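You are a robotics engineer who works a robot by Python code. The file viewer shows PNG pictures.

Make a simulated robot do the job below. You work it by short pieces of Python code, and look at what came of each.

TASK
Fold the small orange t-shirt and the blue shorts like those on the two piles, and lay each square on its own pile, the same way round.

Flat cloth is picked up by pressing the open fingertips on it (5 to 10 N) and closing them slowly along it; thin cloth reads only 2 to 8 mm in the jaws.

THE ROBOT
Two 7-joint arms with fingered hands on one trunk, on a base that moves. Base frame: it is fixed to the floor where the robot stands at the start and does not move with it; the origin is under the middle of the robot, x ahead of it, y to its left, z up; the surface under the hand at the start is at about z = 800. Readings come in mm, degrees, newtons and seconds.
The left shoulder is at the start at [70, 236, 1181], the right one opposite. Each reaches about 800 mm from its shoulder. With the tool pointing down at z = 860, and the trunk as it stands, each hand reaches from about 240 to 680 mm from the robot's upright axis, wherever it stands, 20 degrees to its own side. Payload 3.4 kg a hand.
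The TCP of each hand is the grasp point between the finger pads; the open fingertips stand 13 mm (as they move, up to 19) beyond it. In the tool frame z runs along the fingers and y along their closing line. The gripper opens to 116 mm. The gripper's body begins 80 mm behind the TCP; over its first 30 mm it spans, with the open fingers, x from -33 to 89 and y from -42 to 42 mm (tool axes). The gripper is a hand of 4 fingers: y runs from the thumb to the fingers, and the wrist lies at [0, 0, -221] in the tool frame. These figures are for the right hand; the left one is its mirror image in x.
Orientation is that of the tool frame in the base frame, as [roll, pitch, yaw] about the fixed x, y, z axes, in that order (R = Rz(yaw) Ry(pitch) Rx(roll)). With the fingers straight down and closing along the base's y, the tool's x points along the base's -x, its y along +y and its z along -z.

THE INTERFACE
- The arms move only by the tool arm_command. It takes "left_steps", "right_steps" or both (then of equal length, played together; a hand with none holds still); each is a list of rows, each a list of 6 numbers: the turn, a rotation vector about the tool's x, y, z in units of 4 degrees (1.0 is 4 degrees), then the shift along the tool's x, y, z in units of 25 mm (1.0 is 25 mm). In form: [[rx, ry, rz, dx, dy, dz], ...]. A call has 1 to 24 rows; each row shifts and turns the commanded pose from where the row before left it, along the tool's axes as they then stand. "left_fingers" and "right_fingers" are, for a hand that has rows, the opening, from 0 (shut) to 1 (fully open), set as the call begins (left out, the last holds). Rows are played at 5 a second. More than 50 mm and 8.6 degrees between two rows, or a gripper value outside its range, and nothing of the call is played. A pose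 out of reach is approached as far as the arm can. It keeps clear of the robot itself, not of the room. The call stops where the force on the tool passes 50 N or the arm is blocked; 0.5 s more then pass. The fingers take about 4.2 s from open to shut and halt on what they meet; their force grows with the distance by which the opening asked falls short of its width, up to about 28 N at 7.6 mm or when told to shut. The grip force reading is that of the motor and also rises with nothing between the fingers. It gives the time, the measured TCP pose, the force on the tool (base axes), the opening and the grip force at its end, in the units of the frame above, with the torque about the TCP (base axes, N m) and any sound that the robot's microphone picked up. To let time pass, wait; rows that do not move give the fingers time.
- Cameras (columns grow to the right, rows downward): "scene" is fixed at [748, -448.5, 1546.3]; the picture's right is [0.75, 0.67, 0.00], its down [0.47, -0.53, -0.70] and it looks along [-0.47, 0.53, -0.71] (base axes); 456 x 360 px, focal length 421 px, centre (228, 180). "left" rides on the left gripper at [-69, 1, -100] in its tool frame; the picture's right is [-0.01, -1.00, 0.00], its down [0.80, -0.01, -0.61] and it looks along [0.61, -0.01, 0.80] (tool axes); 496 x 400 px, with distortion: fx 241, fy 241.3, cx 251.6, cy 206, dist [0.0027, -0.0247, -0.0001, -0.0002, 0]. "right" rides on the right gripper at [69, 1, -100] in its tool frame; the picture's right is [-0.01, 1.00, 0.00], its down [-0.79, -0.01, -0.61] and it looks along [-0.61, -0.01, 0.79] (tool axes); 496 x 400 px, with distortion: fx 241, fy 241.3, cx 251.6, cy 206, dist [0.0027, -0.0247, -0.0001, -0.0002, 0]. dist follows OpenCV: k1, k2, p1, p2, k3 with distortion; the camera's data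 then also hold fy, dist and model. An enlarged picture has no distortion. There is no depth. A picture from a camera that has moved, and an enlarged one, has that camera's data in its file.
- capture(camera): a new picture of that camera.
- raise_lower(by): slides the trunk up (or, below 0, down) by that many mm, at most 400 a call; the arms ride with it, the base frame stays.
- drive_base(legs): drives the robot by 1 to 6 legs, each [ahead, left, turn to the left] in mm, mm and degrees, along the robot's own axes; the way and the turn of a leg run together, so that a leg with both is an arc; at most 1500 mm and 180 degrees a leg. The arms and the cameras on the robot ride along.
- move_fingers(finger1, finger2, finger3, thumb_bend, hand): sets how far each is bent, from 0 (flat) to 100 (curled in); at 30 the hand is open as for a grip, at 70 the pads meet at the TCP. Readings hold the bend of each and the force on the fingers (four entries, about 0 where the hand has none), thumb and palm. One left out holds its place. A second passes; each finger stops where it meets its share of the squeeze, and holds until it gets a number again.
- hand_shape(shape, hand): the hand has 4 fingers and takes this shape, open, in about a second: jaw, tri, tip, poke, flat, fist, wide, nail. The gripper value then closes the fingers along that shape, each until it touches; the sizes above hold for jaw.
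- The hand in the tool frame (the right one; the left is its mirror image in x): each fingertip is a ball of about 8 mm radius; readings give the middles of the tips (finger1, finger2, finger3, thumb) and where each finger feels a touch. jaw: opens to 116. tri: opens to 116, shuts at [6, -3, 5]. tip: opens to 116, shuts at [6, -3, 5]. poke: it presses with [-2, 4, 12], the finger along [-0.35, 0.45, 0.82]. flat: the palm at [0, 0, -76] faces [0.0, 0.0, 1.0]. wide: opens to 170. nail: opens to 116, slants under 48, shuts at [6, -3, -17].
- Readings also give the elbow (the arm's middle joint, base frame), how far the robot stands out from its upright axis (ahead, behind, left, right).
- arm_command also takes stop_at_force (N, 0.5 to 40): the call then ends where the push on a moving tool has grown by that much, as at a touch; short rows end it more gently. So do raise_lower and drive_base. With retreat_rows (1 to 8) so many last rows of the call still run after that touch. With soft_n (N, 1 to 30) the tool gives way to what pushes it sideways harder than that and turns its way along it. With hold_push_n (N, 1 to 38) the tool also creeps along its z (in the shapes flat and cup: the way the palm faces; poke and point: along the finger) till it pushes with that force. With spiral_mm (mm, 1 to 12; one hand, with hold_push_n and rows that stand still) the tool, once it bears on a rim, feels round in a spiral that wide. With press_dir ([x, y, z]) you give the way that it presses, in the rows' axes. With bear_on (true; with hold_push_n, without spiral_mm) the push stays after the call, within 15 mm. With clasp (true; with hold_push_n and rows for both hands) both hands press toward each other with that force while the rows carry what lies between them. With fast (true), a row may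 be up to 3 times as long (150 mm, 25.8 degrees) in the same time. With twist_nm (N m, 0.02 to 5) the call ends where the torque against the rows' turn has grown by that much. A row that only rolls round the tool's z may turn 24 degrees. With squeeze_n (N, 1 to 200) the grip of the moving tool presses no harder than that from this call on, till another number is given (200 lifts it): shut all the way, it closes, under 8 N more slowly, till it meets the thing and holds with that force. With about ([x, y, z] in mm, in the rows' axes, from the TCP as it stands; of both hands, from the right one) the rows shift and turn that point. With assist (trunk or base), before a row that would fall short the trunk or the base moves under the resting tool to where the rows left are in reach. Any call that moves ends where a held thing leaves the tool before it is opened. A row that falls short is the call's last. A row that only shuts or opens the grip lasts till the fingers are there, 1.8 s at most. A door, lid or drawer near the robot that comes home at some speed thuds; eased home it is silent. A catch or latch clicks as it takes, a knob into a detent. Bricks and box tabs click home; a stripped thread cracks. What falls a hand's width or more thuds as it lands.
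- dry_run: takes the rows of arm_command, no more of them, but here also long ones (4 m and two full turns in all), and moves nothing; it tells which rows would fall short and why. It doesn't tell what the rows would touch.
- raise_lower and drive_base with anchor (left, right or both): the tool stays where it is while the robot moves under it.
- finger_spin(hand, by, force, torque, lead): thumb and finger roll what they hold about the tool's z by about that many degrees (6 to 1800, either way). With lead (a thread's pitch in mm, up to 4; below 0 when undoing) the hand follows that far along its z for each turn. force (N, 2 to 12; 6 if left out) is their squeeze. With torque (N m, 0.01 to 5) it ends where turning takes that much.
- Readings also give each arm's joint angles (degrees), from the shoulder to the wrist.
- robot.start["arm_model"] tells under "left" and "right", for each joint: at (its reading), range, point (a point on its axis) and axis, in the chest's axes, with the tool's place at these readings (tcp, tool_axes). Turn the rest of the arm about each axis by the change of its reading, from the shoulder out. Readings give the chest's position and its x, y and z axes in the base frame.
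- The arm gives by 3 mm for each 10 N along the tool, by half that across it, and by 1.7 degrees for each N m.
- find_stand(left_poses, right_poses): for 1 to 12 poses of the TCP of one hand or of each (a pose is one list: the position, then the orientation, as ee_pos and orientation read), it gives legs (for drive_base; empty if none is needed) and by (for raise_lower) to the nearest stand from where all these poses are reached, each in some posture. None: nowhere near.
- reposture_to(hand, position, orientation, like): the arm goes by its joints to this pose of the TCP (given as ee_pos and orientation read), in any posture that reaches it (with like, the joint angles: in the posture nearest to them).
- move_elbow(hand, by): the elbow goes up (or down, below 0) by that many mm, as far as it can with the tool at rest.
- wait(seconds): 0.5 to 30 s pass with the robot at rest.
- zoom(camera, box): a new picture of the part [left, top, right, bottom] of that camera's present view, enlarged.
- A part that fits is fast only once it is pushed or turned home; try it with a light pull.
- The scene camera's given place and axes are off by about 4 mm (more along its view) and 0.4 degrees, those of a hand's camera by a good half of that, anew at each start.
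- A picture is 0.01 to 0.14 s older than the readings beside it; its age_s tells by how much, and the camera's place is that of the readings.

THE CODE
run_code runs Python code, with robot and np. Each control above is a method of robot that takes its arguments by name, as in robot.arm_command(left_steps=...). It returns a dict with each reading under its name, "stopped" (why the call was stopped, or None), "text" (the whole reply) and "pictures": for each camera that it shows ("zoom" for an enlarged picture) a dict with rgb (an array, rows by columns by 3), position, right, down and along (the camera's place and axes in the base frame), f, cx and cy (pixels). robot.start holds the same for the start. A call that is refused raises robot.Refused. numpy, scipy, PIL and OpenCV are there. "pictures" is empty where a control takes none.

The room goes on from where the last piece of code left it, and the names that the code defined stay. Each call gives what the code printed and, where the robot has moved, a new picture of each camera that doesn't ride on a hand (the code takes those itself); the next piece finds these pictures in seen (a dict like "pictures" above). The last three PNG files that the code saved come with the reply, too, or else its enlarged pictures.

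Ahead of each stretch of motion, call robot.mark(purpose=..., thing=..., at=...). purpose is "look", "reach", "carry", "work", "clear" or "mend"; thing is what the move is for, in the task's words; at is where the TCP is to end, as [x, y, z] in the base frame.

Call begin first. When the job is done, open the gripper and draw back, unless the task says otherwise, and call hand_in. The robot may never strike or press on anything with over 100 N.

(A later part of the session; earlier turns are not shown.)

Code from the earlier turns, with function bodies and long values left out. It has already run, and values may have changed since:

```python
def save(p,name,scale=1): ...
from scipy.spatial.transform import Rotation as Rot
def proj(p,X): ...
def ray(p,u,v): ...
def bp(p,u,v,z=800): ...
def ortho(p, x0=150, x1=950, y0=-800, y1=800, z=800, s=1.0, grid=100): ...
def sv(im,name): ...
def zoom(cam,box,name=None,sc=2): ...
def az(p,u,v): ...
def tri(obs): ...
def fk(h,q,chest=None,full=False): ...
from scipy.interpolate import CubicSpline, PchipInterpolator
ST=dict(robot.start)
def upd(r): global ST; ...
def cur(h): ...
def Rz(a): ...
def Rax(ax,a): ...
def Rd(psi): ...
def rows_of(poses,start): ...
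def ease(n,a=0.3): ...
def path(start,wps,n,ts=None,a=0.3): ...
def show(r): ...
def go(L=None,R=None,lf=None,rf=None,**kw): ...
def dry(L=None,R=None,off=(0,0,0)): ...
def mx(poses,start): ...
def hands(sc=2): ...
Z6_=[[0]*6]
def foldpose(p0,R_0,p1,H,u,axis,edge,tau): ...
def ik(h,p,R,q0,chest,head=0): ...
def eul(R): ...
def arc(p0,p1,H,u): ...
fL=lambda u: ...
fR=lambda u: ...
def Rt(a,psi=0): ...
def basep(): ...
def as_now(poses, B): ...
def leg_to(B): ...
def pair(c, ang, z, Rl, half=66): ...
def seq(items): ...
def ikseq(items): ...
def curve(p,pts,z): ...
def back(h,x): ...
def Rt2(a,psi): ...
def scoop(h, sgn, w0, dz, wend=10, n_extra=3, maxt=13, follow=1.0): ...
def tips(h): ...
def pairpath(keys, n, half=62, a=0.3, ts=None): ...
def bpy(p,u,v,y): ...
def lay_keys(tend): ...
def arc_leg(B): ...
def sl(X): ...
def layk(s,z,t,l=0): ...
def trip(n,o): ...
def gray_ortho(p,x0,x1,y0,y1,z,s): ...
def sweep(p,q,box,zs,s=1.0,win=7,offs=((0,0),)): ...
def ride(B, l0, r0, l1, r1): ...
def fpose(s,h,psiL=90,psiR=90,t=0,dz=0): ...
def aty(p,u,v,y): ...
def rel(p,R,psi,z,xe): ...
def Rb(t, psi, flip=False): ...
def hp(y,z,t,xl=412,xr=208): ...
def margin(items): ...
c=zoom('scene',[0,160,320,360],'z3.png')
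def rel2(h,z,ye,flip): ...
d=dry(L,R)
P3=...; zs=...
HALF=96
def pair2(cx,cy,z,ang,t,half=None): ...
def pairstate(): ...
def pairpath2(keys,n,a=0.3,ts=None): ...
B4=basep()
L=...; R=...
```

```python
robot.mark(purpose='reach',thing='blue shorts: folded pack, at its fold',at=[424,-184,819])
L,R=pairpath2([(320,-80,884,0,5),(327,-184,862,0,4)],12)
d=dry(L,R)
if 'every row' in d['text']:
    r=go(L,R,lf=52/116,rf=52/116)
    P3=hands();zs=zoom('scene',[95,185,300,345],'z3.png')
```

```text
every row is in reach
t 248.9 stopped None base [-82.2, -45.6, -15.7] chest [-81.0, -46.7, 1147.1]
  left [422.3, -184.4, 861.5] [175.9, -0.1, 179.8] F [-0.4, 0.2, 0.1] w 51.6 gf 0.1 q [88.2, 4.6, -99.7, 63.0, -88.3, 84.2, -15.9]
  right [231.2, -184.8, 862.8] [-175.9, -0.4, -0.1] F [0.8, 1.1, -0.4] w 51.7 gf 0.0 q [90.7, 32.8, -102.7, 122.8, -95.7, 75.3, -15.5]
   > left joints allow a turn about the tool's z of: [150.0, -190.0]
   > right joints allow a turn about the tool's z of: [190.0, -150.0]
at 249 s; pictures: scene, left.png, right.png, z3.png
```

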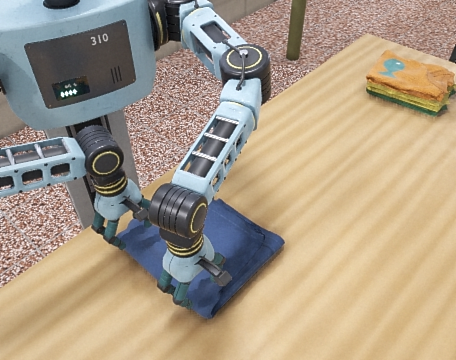

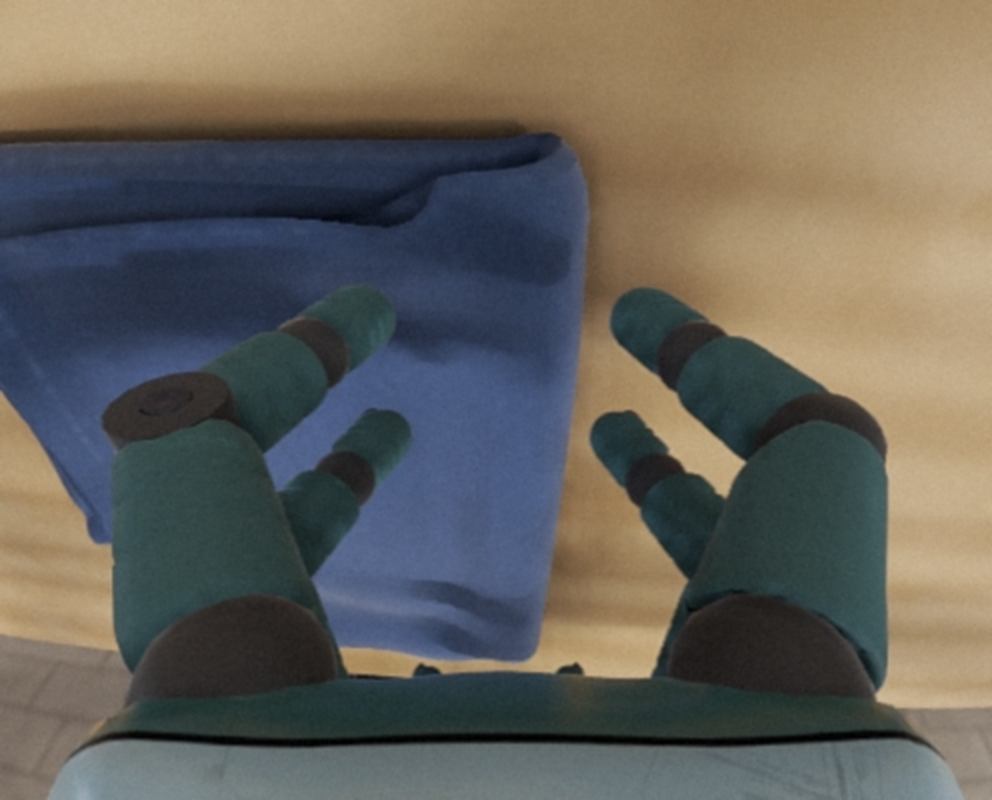

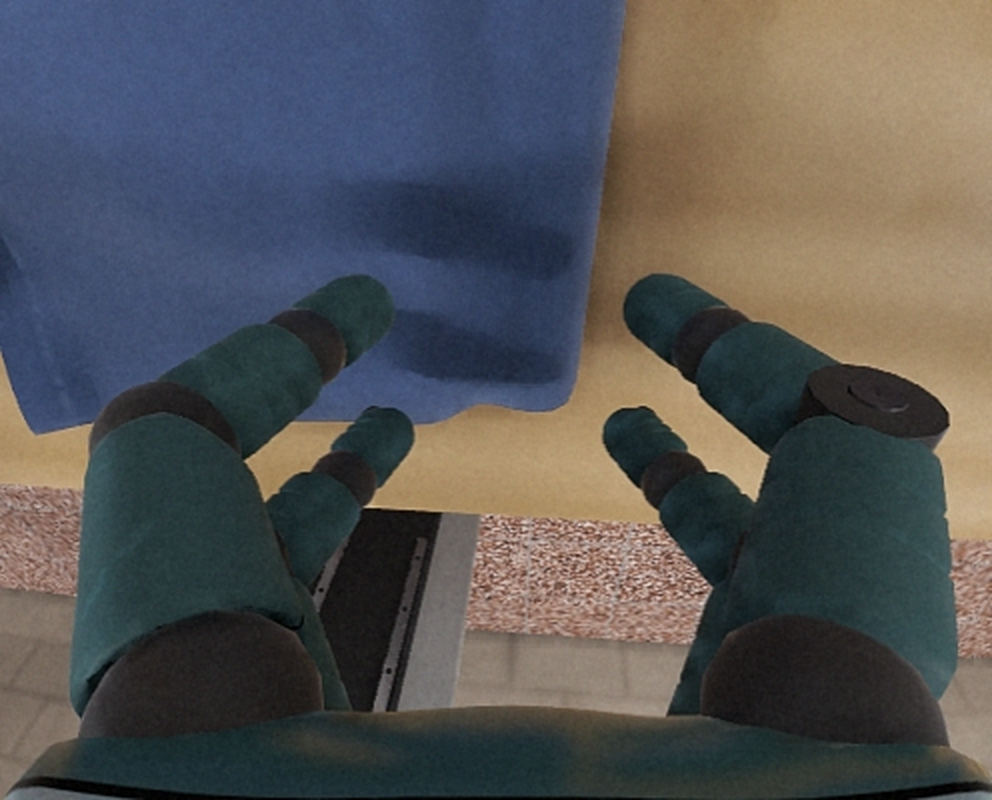

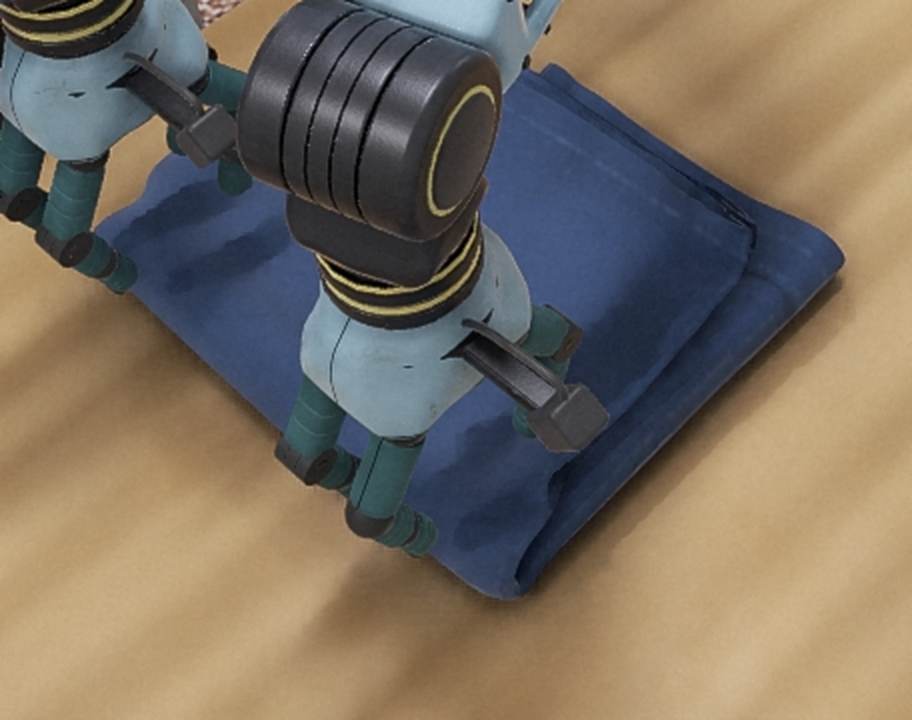

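```python
for z in(812,820):
    print(z,'L',[bp(P3['left'],u/2,v/2,z).round().tolist() for u,v in[(588,200),(580,330),(560,500),(538,650),(550,133),(395,226)]])
    print(z,'R',[bp(P3['right'],u/2,v/2,z).round().tolist() for u,v in[(625,2),(598,220),(578,380),(550,411)]])
print(tri([(P3['left'],435/2,179/2),(zs,548/2,508/2)]))
print(tri([(P3['left'],400/2,225/2),(zs,552/2,478/2)]))
sv(np.hstack([ortho(P3['left'],340,500,-250,-100,z=820,s=3,grid=20),ortho(P3['right'],160,320,-250,-100,z=815,s=3,grid=20)]),'z1.png')
```

```text
812 L [[456.0, -205.0, 812.0], [414.0, -207.0, 812.0], [329.0, -206.0, 812.0], [192.0, -203.0, 812.0], [473.0, -193.0, 812.0], [447.0, -147.0, 812.0]]
812 R [[309.0, -211.0, 812.0], [258.0, -210.0, 812.0], [201.0, -209.0, 812.0], [186.0, -199.0, 812.0]]
820 L [[458.0, -204.0, 820.0], [418.0, -206.0, 820.0], [338.0, -206.0, 820.0], [208.0, -203.0, 820.0], [474.0, -193.0, 820.0], [450.0, -149.0, 820.0]]
820 R [[309.0, -210.0, 820.0], [261.0, -209.0, 820.0], [206.0, -208.0, 820.0], [192.0, -199.0, 820.0]]
(array([ 464.2, -161. ,  821.4]), [array([-2.6, -2.9]), array([-2.2, -0. ])])
(array([ 450.4, -146.2,  811.7]), [array([-4.1, -5. ]), array([-4.1, -0.4])])
at 249 s; pictures: z1.png
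```

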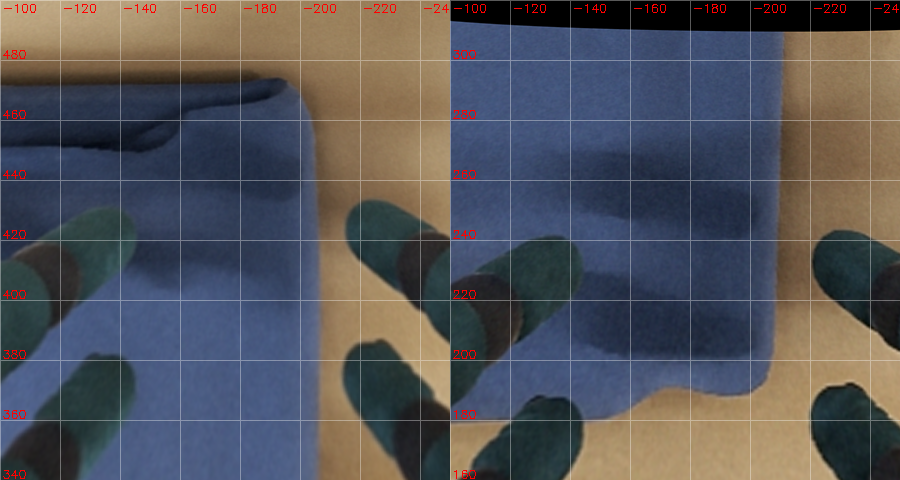

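```python
L,R=pairpath2([(325,-183,842,0,5),(325,-183,823,0,5)],7)
r=go(L,R)
r=show(robot.arm_command(left_steps=Z6_*4,right_steps=Z6_*4,hold_push_n=6))
print(r['left_moment'],r['right_moment']);print(tips('left'));print(tips('right'))
P3=hands()
```

```text
t 250.8 stopped None base [-82.2, -45.6, -15.7] chest [-81.1, -46.8, 1147.1]
  left [421.4, -182.7, 823.1] [174.7, 0.1, -179.7] F [-0.8, -0.3, 0.5] w 51.6 gf 0.1 q [84.5, 2.7, -102.1, 59.7, -90.3, 81.5, -16.1]
  right [229.0, -182.6, 822.8] [-175.4, 0.1, -0.1] F [0.5, 0.4, 1.3] w 51.7 gf 0.0 q [86.3, 31.6, -106.1, 120.3, -100.9, 71.8, -15.5]
   > left joints allow a turn about the tool's z of: [150.0, -190.0]
   > right joints allow a turn about the tool's z of: [190.0, -150.0]
t 252.1 stopped None base [-82.2, -45.6, -15.7] chest [-81.3, -46.8, 1147.2]
  left [421.4, -182.7, 818.7] [174.7, 0.2, -179.8] F [-0.3, -0.8, 2.9] w 51.7 gf 0.1 q [84.0, 2.4, -102.3, 59.1, -90.5, 81.1, -16.3]
  right [228.9, -182.5, 820.5] [-175.4, 0.1, -0.1] F [0.3, -0.2, 1.4] w 51.7 gf 0.1 q [86.0, 31.5, -106.3, 120.1, -101.3, 71.6, -15.5]
   > left joints allow a turn about the tool's z of: [150.0, -190.0]
   > right joints allow a turn about the tool's z of: [190.0, -150.0]
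[0.11, -0.12, 0.02] [0.03, 0.04, 0.03]
[[ 439.8 -148.8  818.3]
 [ 402.6 -149.2  817.6]
 [ 402.5 -214.8  810.2]
 [ 440.  -216.2  811.6]]
[[ 247.5 -215.9  812.8]
 [ 210.2 -215.3  813.6]
 [ 210.8 -149.   818.3]
 [ 248.  -148.3  818. ]]
at 252 s; pictures: scene, left.png, right.png
```

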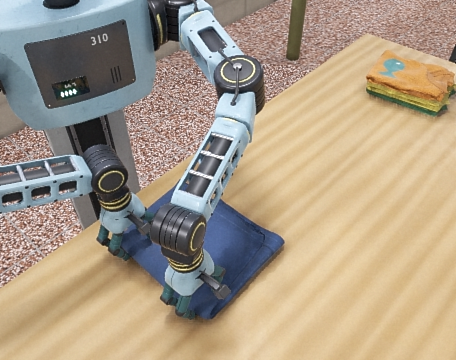

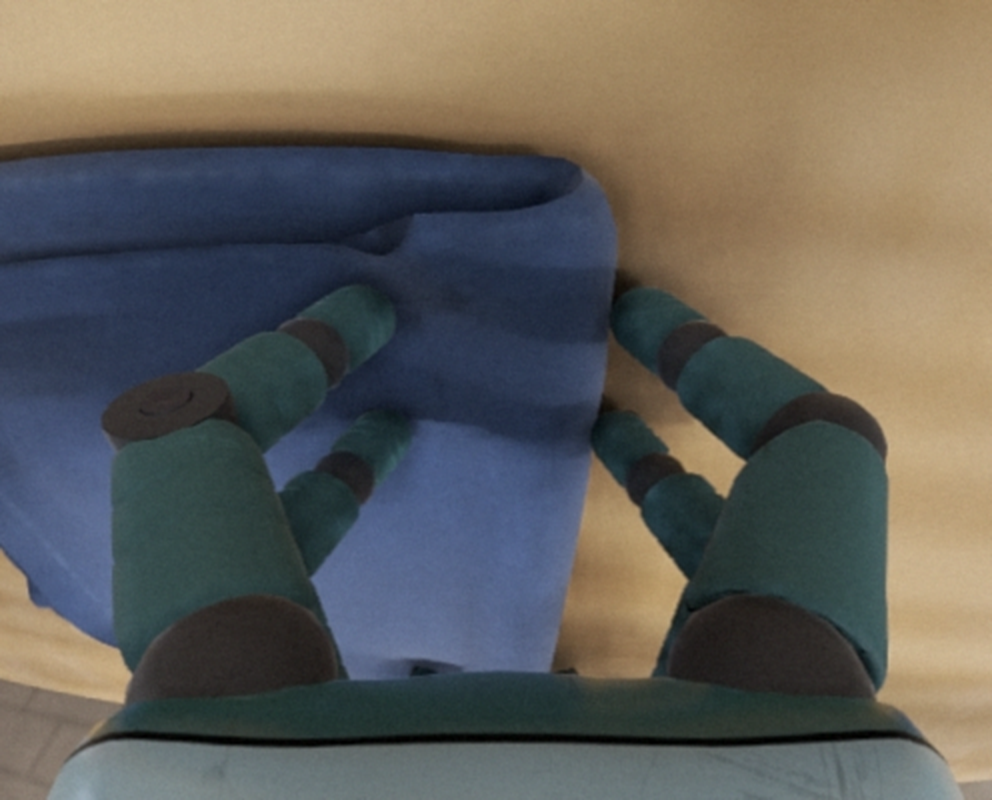

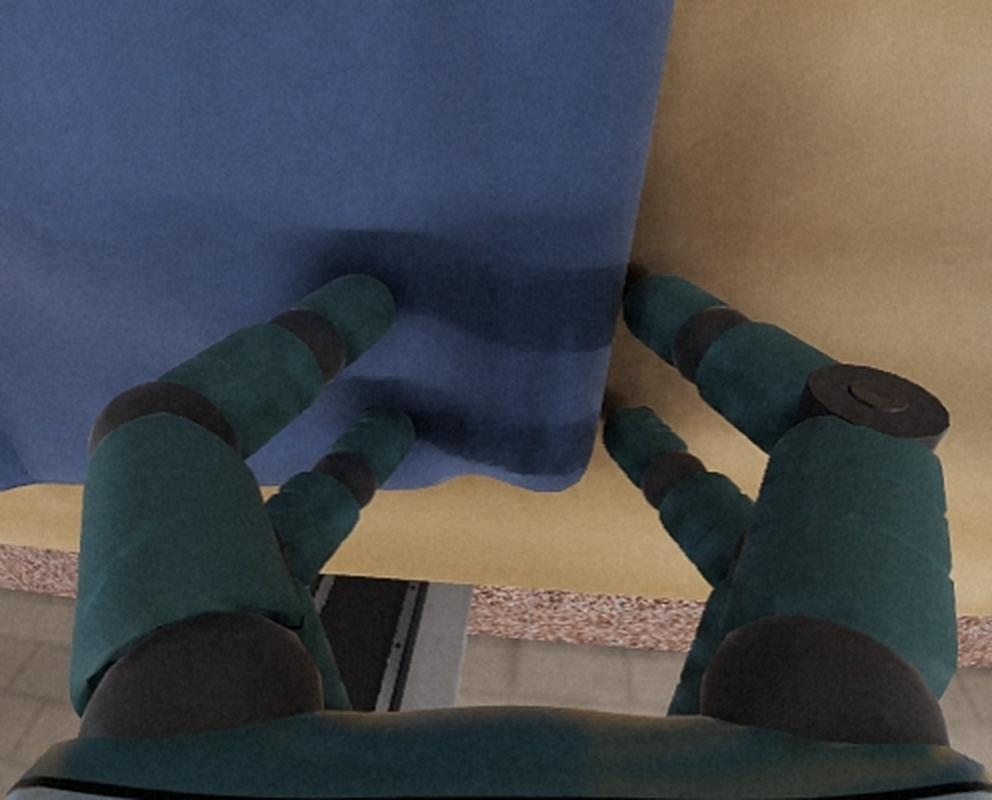

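```python
r=show(robot.arm_command(left_steps=Z6_*4,right_steps=Z6_*4,hold_push_n=6.5))
print(r['left_moment'],r['right_moment']);print(tips('left'));print(tips('right'))
if r['left_wrist_force'][2]>4 and r['right_wrist_force'][2]>4:
    robot.mark(purpose='work',thing='blue shorts: pinch folded pack',at=[421,-163,819])
    L=scoop('left',-1,52,5.8,wend=14,maxt=9.5,n_extra=4);R=scoop('right',1,52,5.4,wend=14,maxt=9.5,n_extra=4)
    print(L[-1][0],L[-1][1].apply([0,100,0]),R[-1][0],R[-1][1].apply([0,100,0]),len(L))
    r=go(L,R,lf=0,rf=0,hold_push_n=5)
    print(tips('left'));print(tips('right'))
P3=hands();zs=zoom('scene',[95,185,300,345],'z3.png')
```

```text
t 253.6 stopped None base [-82.2, -45.6, -15.7] chest [-81.9, -46.9, 1147.2]
  left [421.2, -183.0, 817.7] [174.5, 0.2, -179.8] F [-0.3, -1.1, 5.7] w 51.6 gf 0.0 q [83.9, 2.1, -102.4, 58.6, -90.6, 81.2, -16.4]
  right [228.4, -182.5, 818.2] [-175.1, -0.1, -0.2] F [0.8, -0.7, 4.2] w 51.4 gf 0.0 q [85.7, 31.8, -106.5, 120.2, -101.8, 71.1, -15.4]
   > left joints allow a turn about the tool's z of: [150.0, -190.0]
   > right joints allow a turn about the tool's z of: [190.0, -150.0]
[0.17, -0.14, 0.01] [0.06, -0.09, -0.03]
[[ 439.9 -148.6  815.9]
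 [ 402.4 -148.9  815.3]
 [ 402.3 -215.1  809.1]
 [ 439.8 -216.5  810.5]]
[[ 247.  -215.9  810.4]
 [ 209.7 -215.2  811. ]
 [ 210.3 -148.9  816.1]
 [ 246.5 -148.2  816.2]]
[ 421.1 -164.   817.7] [-0.4 98.6 16.5] [ 228.5 -163.5  818.2] [ -0.3 -98.6 -16.5] 11
t 256.5 stopped None base [-82.2, -45.6, -15.7] chest [-82.1, -46.6, 1147.2]
  left [420.5, -164.1, 818.5] [171.0, 0.1, -179.7] F [-3.1, -2.1, 4.5] w 12.0 gf 19.5 q [84.5, 3.2, -103.5, 60.3, -90.6, 83.8, -15.8]
  right [228.9, -162.9, 818.8] [-170.5, 0.0, 0.4] F [1.8, 0.2, 4.8] w 15.6 gf 28.0 q [83.9, 31.6, -105.1, 119.7, -101.2, 67.8, -16.8]
   > left joints allow a turn about the tool's z of: [150.0, -190.0]
   > right joints allow a turn about the tool's z of: [190.0, -150.0]
[[ 438.4 -132.6  819.1]
 [ 401.2 -133.4  818.6]
 [ 401.5 -174.1  810.8]
 [ 438.1 -170.9  811.4]]
[[ 248.5 -173.9  813.3]
 [ 210.2 -173.2  811.9]
 [ 209.7 -151.3  816.4]
 [ 248.2 -150.5  818.6]]
at 258 s; pictures: scene, left.png, right.png, z3.png
```

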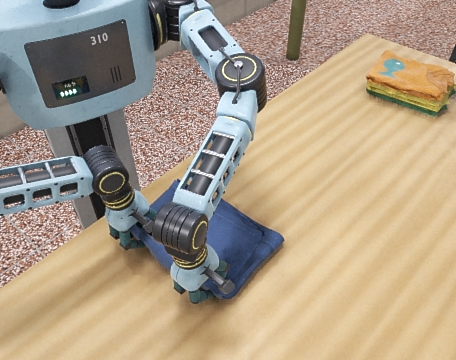

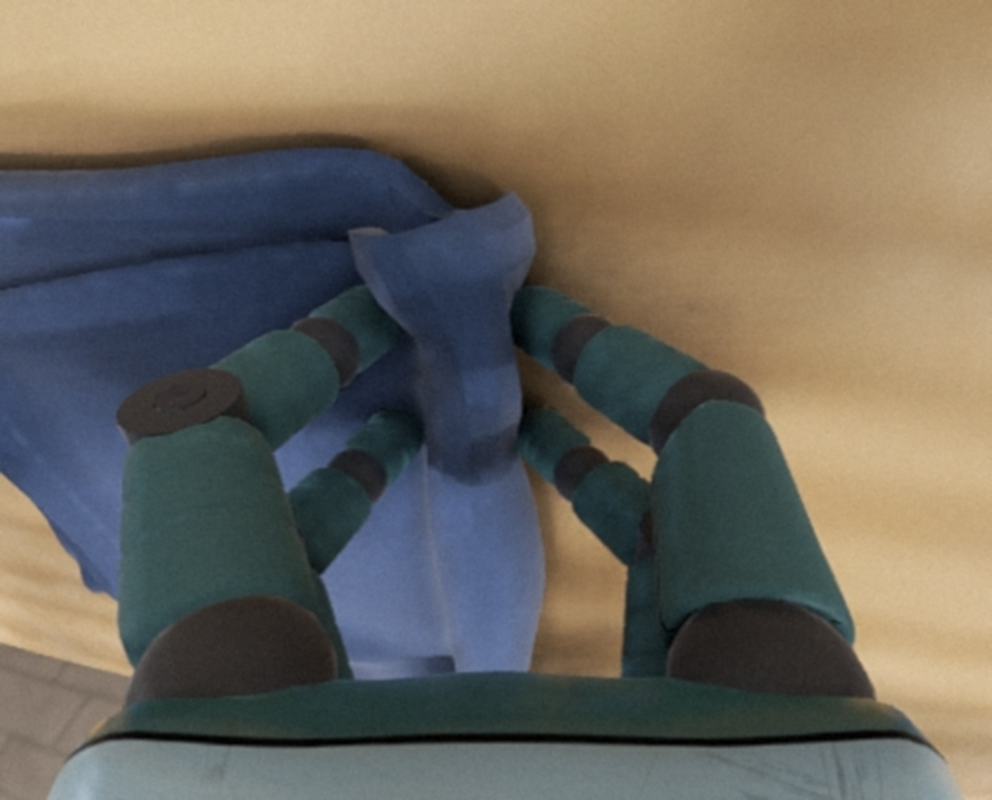

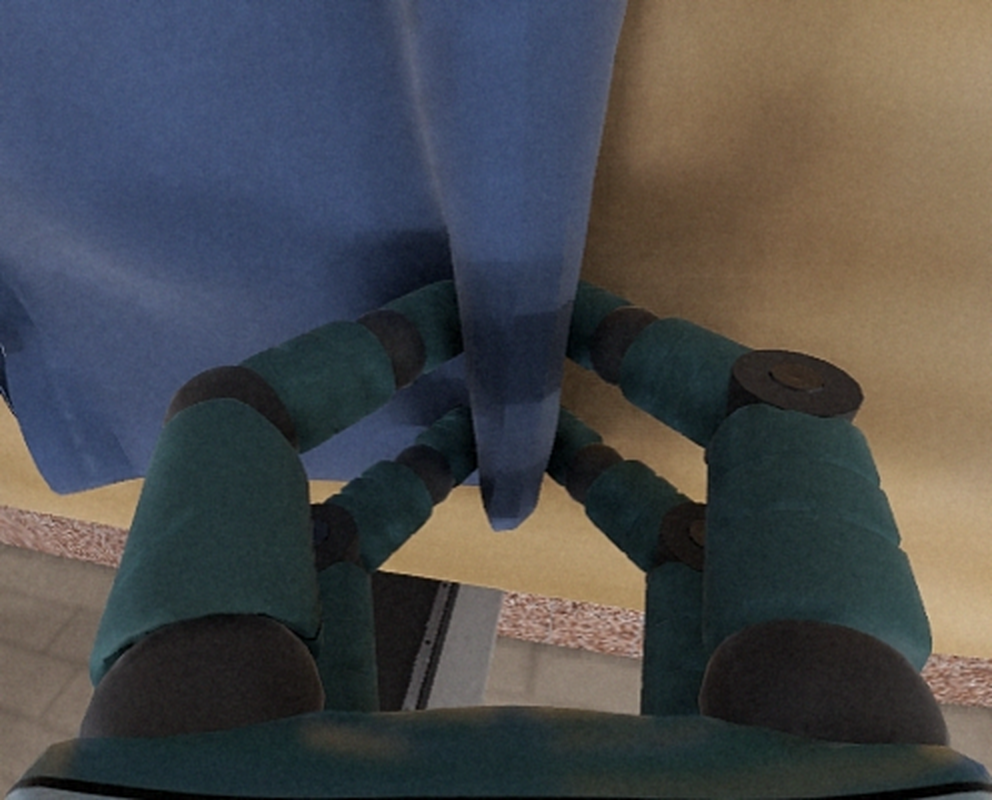

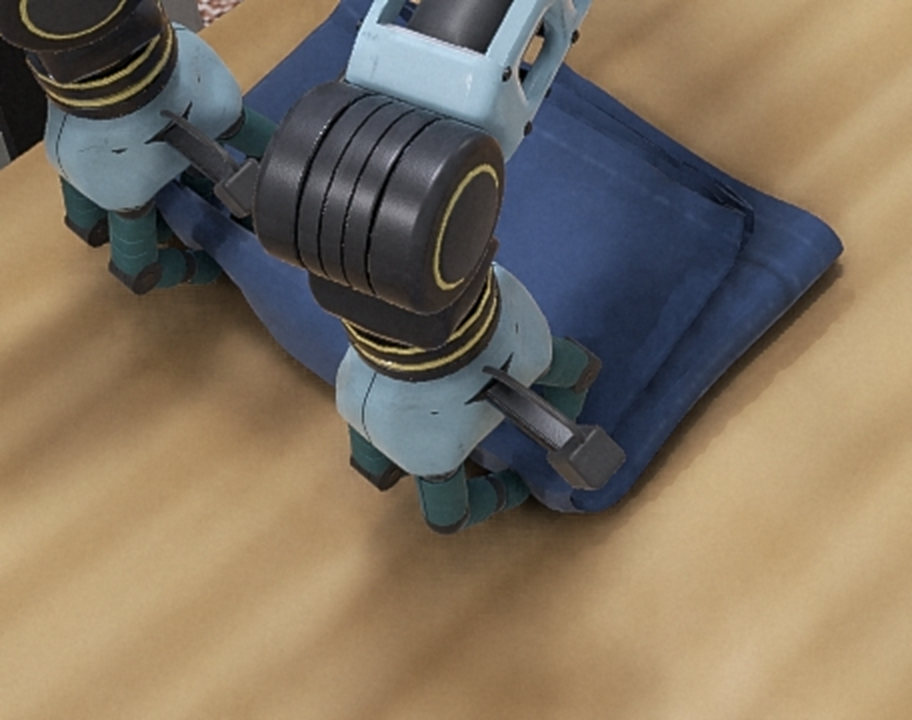

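```python
rr_=robot.capture(camera='left')
print([k for k in rr_.keys()])
print(rr_['text'][:1500])
zl=zoom('left',[160,80,310,260],'zl.png');zr=zoom('right',[190,120,320,280],'zr.png')
print(ST['left_bend'],ST['left_finger forces'],ST['right_bend'],ST['right_finger forces'])
```

```text
['stopped', 'text', 'taken', 'pictures']
taken
[54.0, 55.0, 67.0, 70.0] [0.1, 0.0, 0.0, 0.1, 0.1, 0.0] [68.0, 68.0, 68.0, 64.0] [0.1, 0.0, 0.0, 0.0, 0.0, 0.0]
at 261 s; pictures: zl.png, zr.png
```

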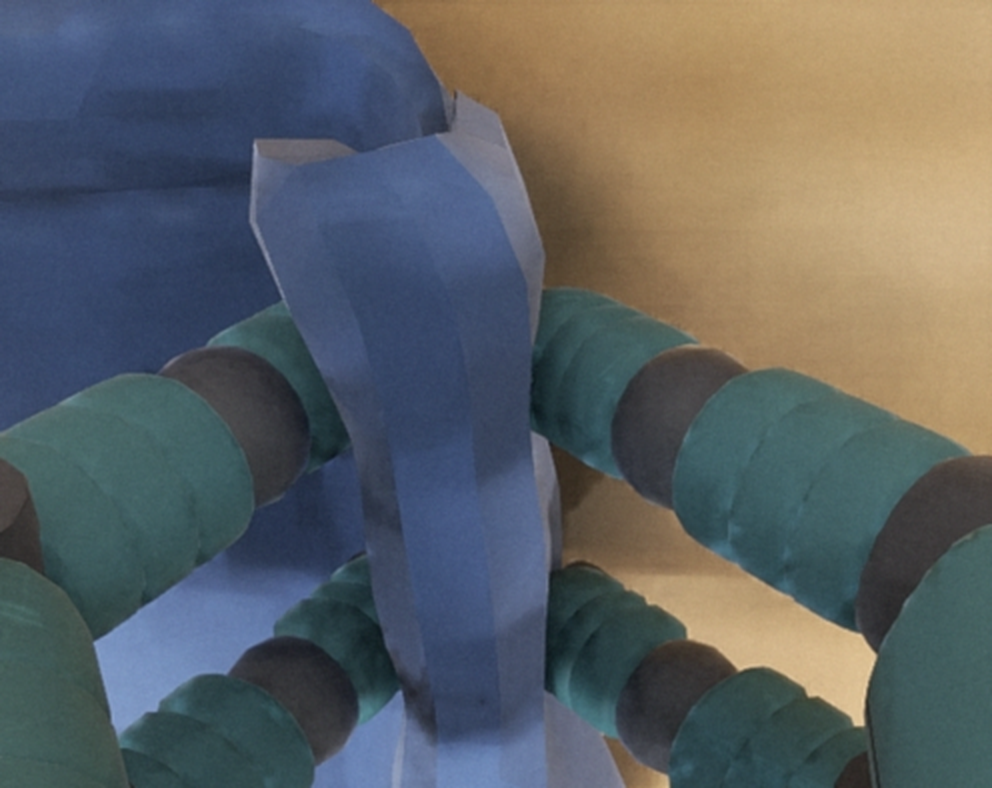

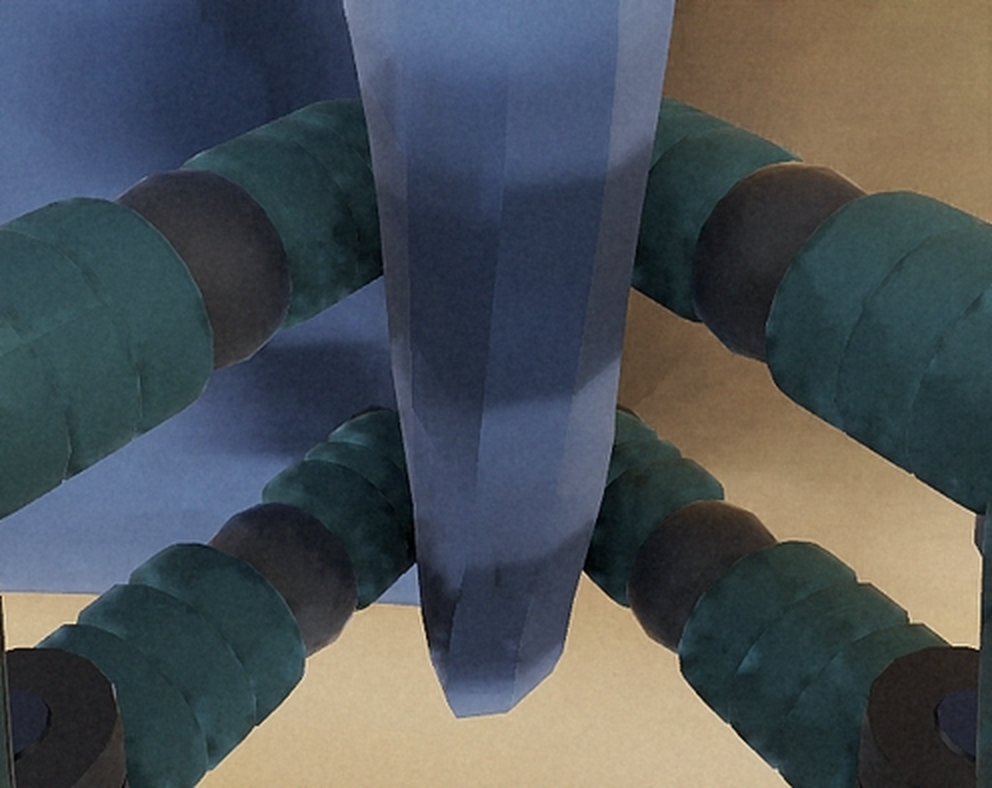

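```python
robot.mark(purpose='carry',thing='blue shorts to their pile',at=[282,-689,858])
HALF=95.5
L,R=pairpath2([(325,-146,852,0,7),(330,-95,985,0,0)],13)
d=dry(L,R)
if 'every row' in d['text']:
    r=go(L,R)
    print(r['left_bend'],r['right_bend']);print(tips('left'));print(tips('right'))
    P3=hands();zs=zoom('scene',[95,130,330,330],'z3.png')
```

```text
every row is in reach
t 264.5 stopped None base [-82.2, -45.6, -15.7] chest [-80.6, -45.6, 1147.1]
  left [426.5, -92.7, 983.5] [179.8, -0.1, -179.9] F [-2.2, -0.2, -0.4] w 8.7 gf 28.4 q [99.6, 28.0, -92.3, 87.3, -81.8, 92.7, -14.7]
  right [235.4, -93.8, 982.9] [-179.9, 0.3, -0.5] F [0.8, 0.7, -1.6] w 14.7 gf 27.7 q [100.0, 11.7, -87.5, 110.7, -79.1, 90.7, -6.2]
   > left joints allow a turn about the tool's z of: [150.0, -190.0]
   > right joints allow a turn about the tool's z of: [230.0, -160.0]
[60.0, 61.0, 74.0, 72.0] [68.0, 68.0, 69.0, 64.0]
[[445.3 -69.3 980.8]
 [407.5 -70.7 980.7]
 [407.2 -92.9 983.6]
 [444.6 -91.5 982.4]]
[[ 254.8 -105.9  979.2]
 [ 216.5 -104.8  977.9]
 [ 217.   -83.4  978.3]
 [ 255.5  -82.6  982.3]]
at 265 s; pictures: scene, left.png, right.png, z3.png
```

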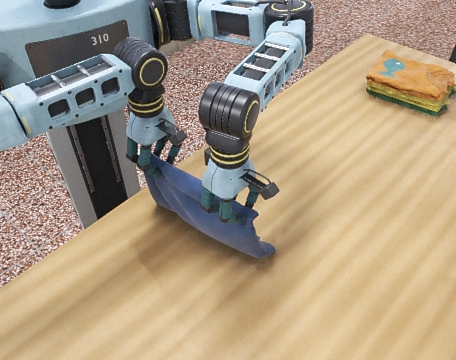

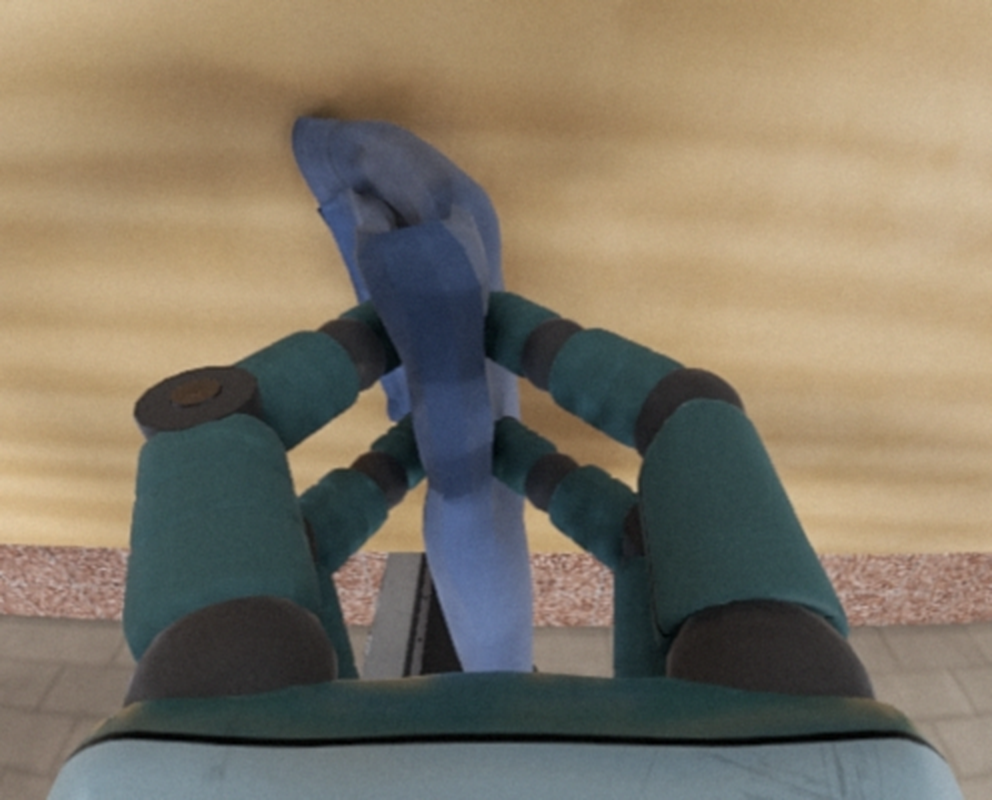

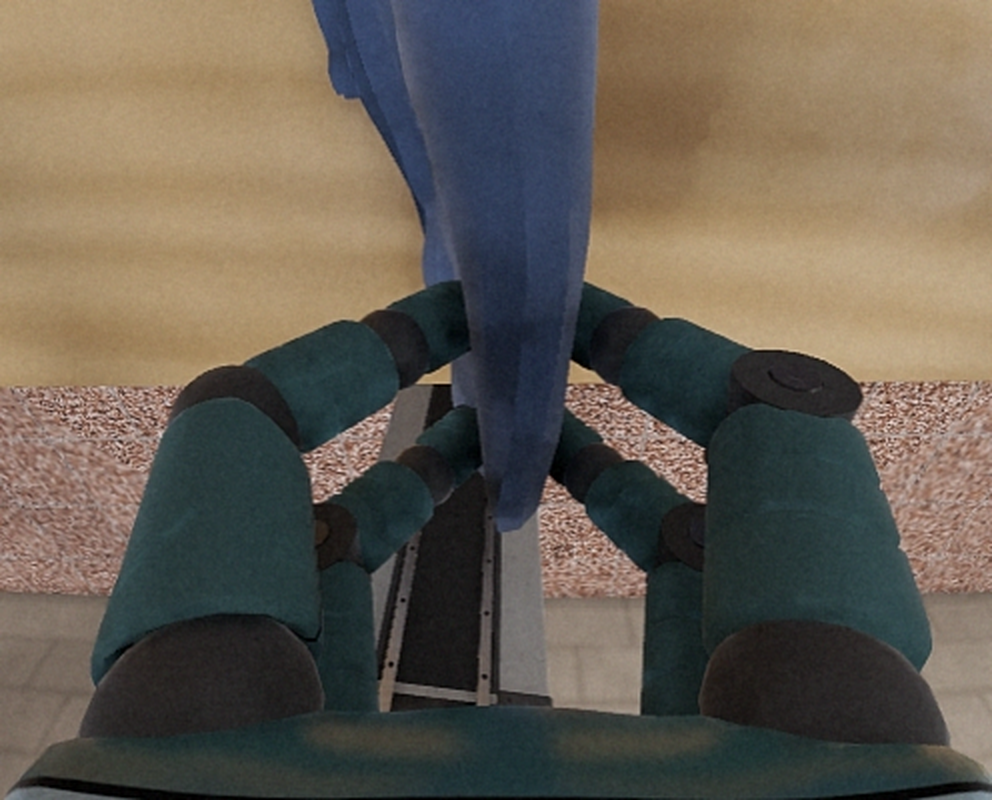

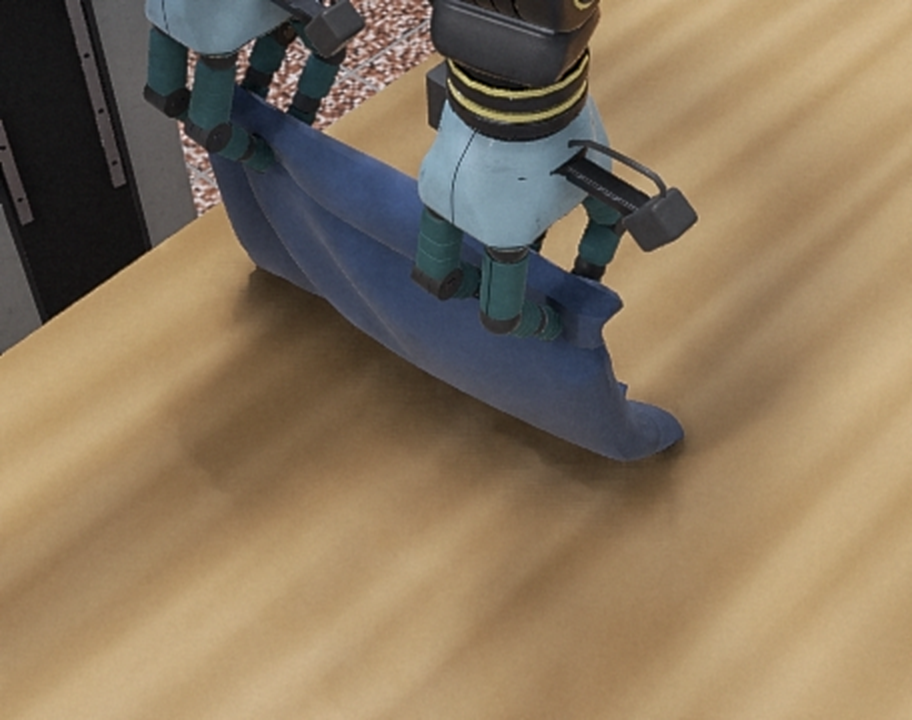

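```python
OL=11.5   # the left pinch lies this far along the closing line from its TCP
def pair2(cx,cy,z,ang,t,half=None,ol=None):
    half=HALF if half is None else half;ol=OL if ol is None else ol
    e=Rz(ang).apply([1,0,0]);c=np.array([cx,cy,z],float);Q=Rb(t,ang)
    return (c+e*half-Q.apply([0,ol,0]),Q),(c-e*half,Rb(t,ang,True))
def pairpath2(keys,n,a=0.3,ts=None):
    pl,Ql=cur('left');pr,Qr=cur('right');ql=pl+Ql.apply([0,OL,0]);c=(ql+pr)/2
    ang=np.degrees(np.arctan2(*(ql-pr)[[1,0]]));s0=[*c,ang,np.degrees(np.arcsin(Ql.apply([0,1,0])[2]))];h0=np.linalg.norm(ql-pr)/2
    K=np.array([s0]+list(keys),float)
    if ts is None:
        d=np.linalg.norm(np.diff(K,axis=0)*[1,1,1,2,2],axis=1);ts=np.r_[0,np.cumsum(d)]/d.sum()
    u=np.clip(ease(n,a),0,1);S=PchipInterpolator(ts,K)(u)
    l0,r0=pair2(*s0,half=h0);el=l0[1].inv()*Ql;er=r0[1].inv()*Qr;L=[];R=[]
    for s,v in zip(S,u):
        w=max(0,1-2.5*v);l,r_=pair2(*s,half=HALF+(h0-HALF)*w)
        L.append((l[0]+(pl-l0[0])*w,l[1]*Rot.from_rotvec(el.as_rotvec()*w)));R.append((r_[0]+(pr-r0[0])*w,r_[1]*Rot.from_rotvec(er.as_rotvec()*w)))
    return L,R
B4=basep()[:3]+(1237,)
for B5 in[(-40,-460,-12,1237),(-30,-470,-10,1237),(-45,-480,-10,1237),(-20,-450,-12,1237)]:
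    print(B5)
    it=[(B4,pair2(331,-88,1073,4,0)),(B4,pair2(380,-130,1095,45,-4)),(B4,pair2(430,-220,1095,86,-8)),
        (B5,pair2(535,-689,1095,90,-10)),(B5,pair2(450,-689,1020,90,-12)),(B5,pair2(350,-689,930,90,-14)),(B5,pair2(285,-689,855,90,-20)),(B5,pair2(225,-689,860,90,4))]
    L,R=seq(it);dry(L,R);print(margin(it))
```

```text
(-40, -460, -12, 1237)
every row is in reach
[(18, 0.0, [-5.0, 40.0, -12.0], [32.0, 100.0, 125.0]), (11, 0.0, [12.0, 59.0, -161.0], [74.0, 129.0, -11.0])]
(-30, -470, -10, 1237)
every row is in reach
[(18, 0.0, [-5.0, 45.0, -12.0], [32.0, 102.0, 126.0]), (11, 0.0, [12.0, 68.0, -156.0], [78.0, 133.0, -11.0])]
(-45, -480, -10, 1237)
every row is in reach
[(18, 0.0, [-5.0, 40.0, -12.0], [32.0, 103.0, 123.0]), (13, 0.0, [12.0, 62.0, -157.0], [74.0, 131.0, -11.0])]
(-20, -450, -12, 1237)
every row is in reach
[(16, 0.0, [-7.0, 47.0, -12.0], [32.0, 100.0, 128.0]), (12, 0.0, [12.0, 67.0, -158.0], [79.0, 132.0, -11.0])]
at 265 s; pictures: scene
```

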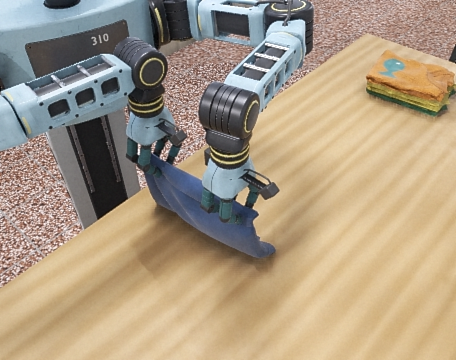

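```python
r=show(robot.raise_lower(by=90))
L,R=pairpath2([(372,-112,1092,40,-3),(425,-160,1097,85.3,-6)],20,a=0.3)
print(mx(L,cur('left')),mx(R,cur('right')))
d=dry(L,R)
if 'every row' in d['text']:
    r=go(L,R)
    P3=hands();zs=zoom('scene',[90,110,320,310],'z3.png')
```

```text
t 267.1 stopped None base [-82.2, -45.6, -15.7] chest [-79.9, -45.7, 1237.3]
  left [426.8, -92.6, 1072.6] [179.8, -0.1, -179.9] F [-1.7, 0.0, -1.1] w 8.7 gf 27.5 q [99.8, 28.1, -92.7, 87.4, -81.6, 92.4, -14.7]
  right [235.7, -94.4, 1072.8] [-179.9, 0.4, -0.5] F [1.5, 0.3, -1.8] w 14.7 gf 27.9 q [100.6, 11.8, -87.9, 110.8, -78.7, 90.2, -6.3]
(np.float64(5.9), np.float64(7.1)) (np.float64(6.0), np.float64(16.5))
every row is in reach
t 272.1 stopped None base [-82.2, -45.6, -15.7] chest [-79.8, -46.1, 1235.9]
  left [444.2, -65.9, 1098.3] [-174.1, -0.3, -94.8] F [0.0, -1.2, -1.3] w 8.4 gf 27.7 q [105.7, 33.9, -95.4, 92.7, -82.5, 90.4, 69.5]
  right [416.9, -254.9, 1098.0] [173.6, 0.2, 85.3] F [-0.1, 1.4, -1.0] w 14.3 gf 28.3 q [97.8, 21.8, -85.9, 80.2, -89.0, 93.9, -132.7]
   > left joints allow a turn about the tool's z of: [240.0, -100.0]
   > right joints allow a turn about the tool's z of: [300.0, -30.0]
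at 273 s; pictures: scene, left.png, right.png, z3.png
```

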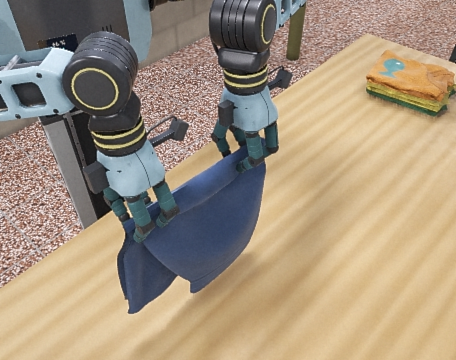

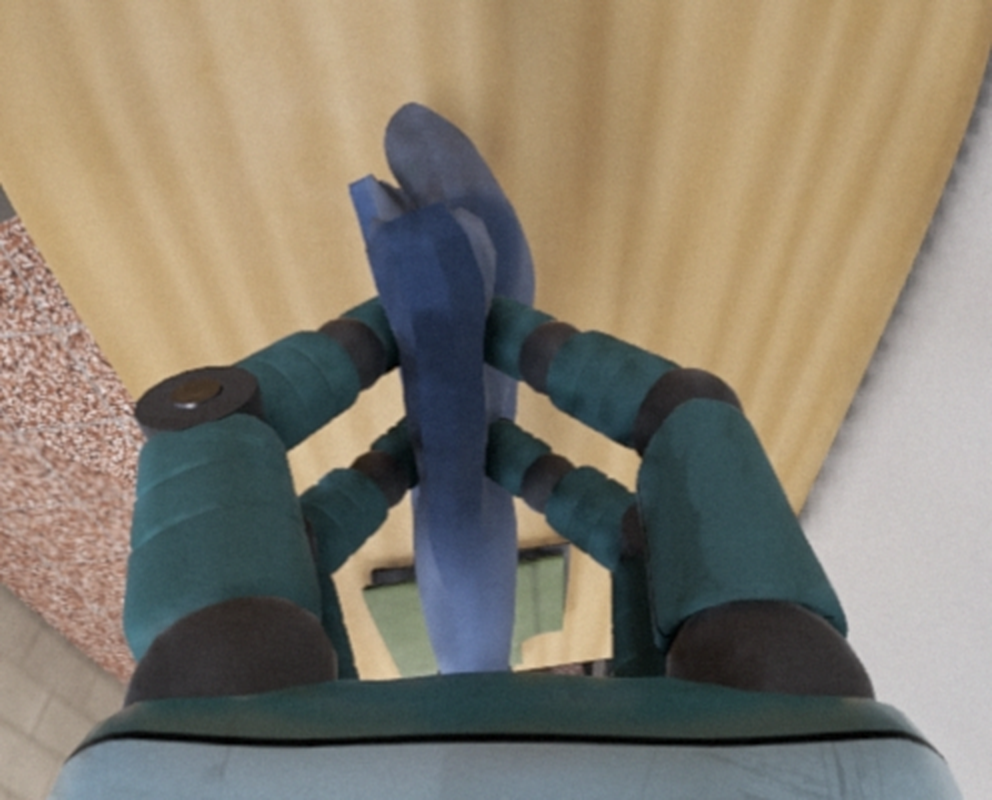

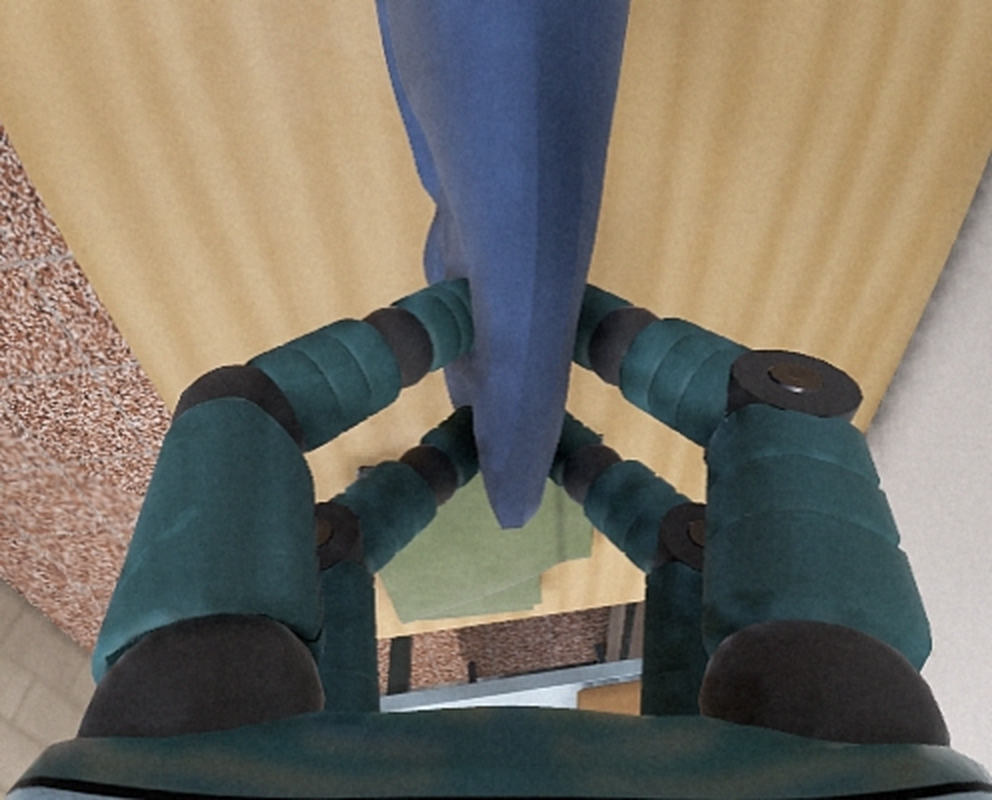

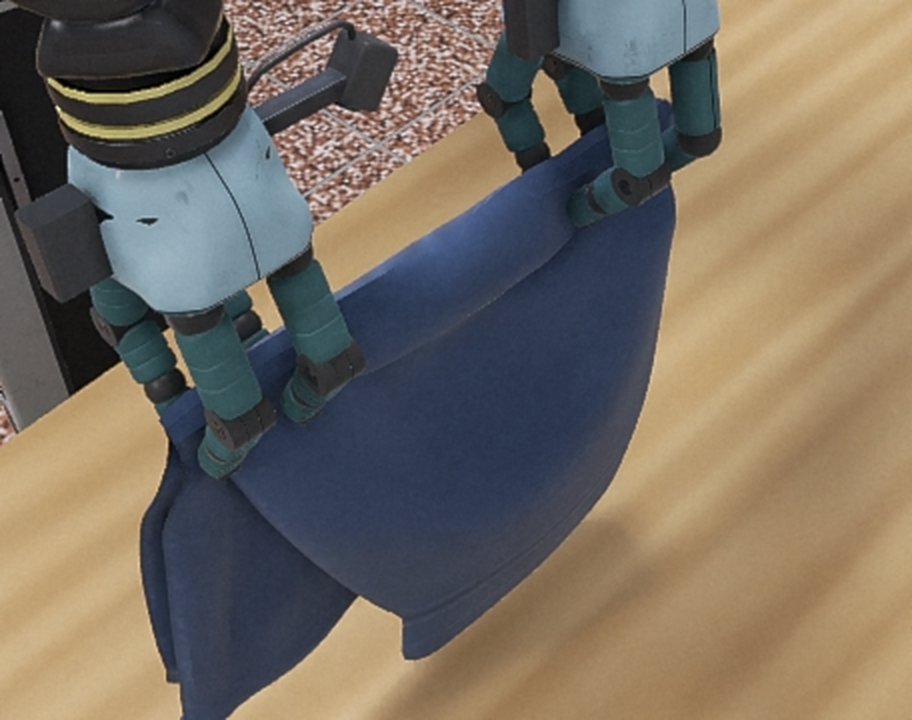

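```python
zl=zoom('left',[150,35,290,175],'zl.png');zr=zoom('right',[160,20,330,270],'zr.png');zs=zoom('scene',[100,130,290,325],'z3.png')
```

```text
at 273 s; pictures: zl.png, zr.png, z3.png
```

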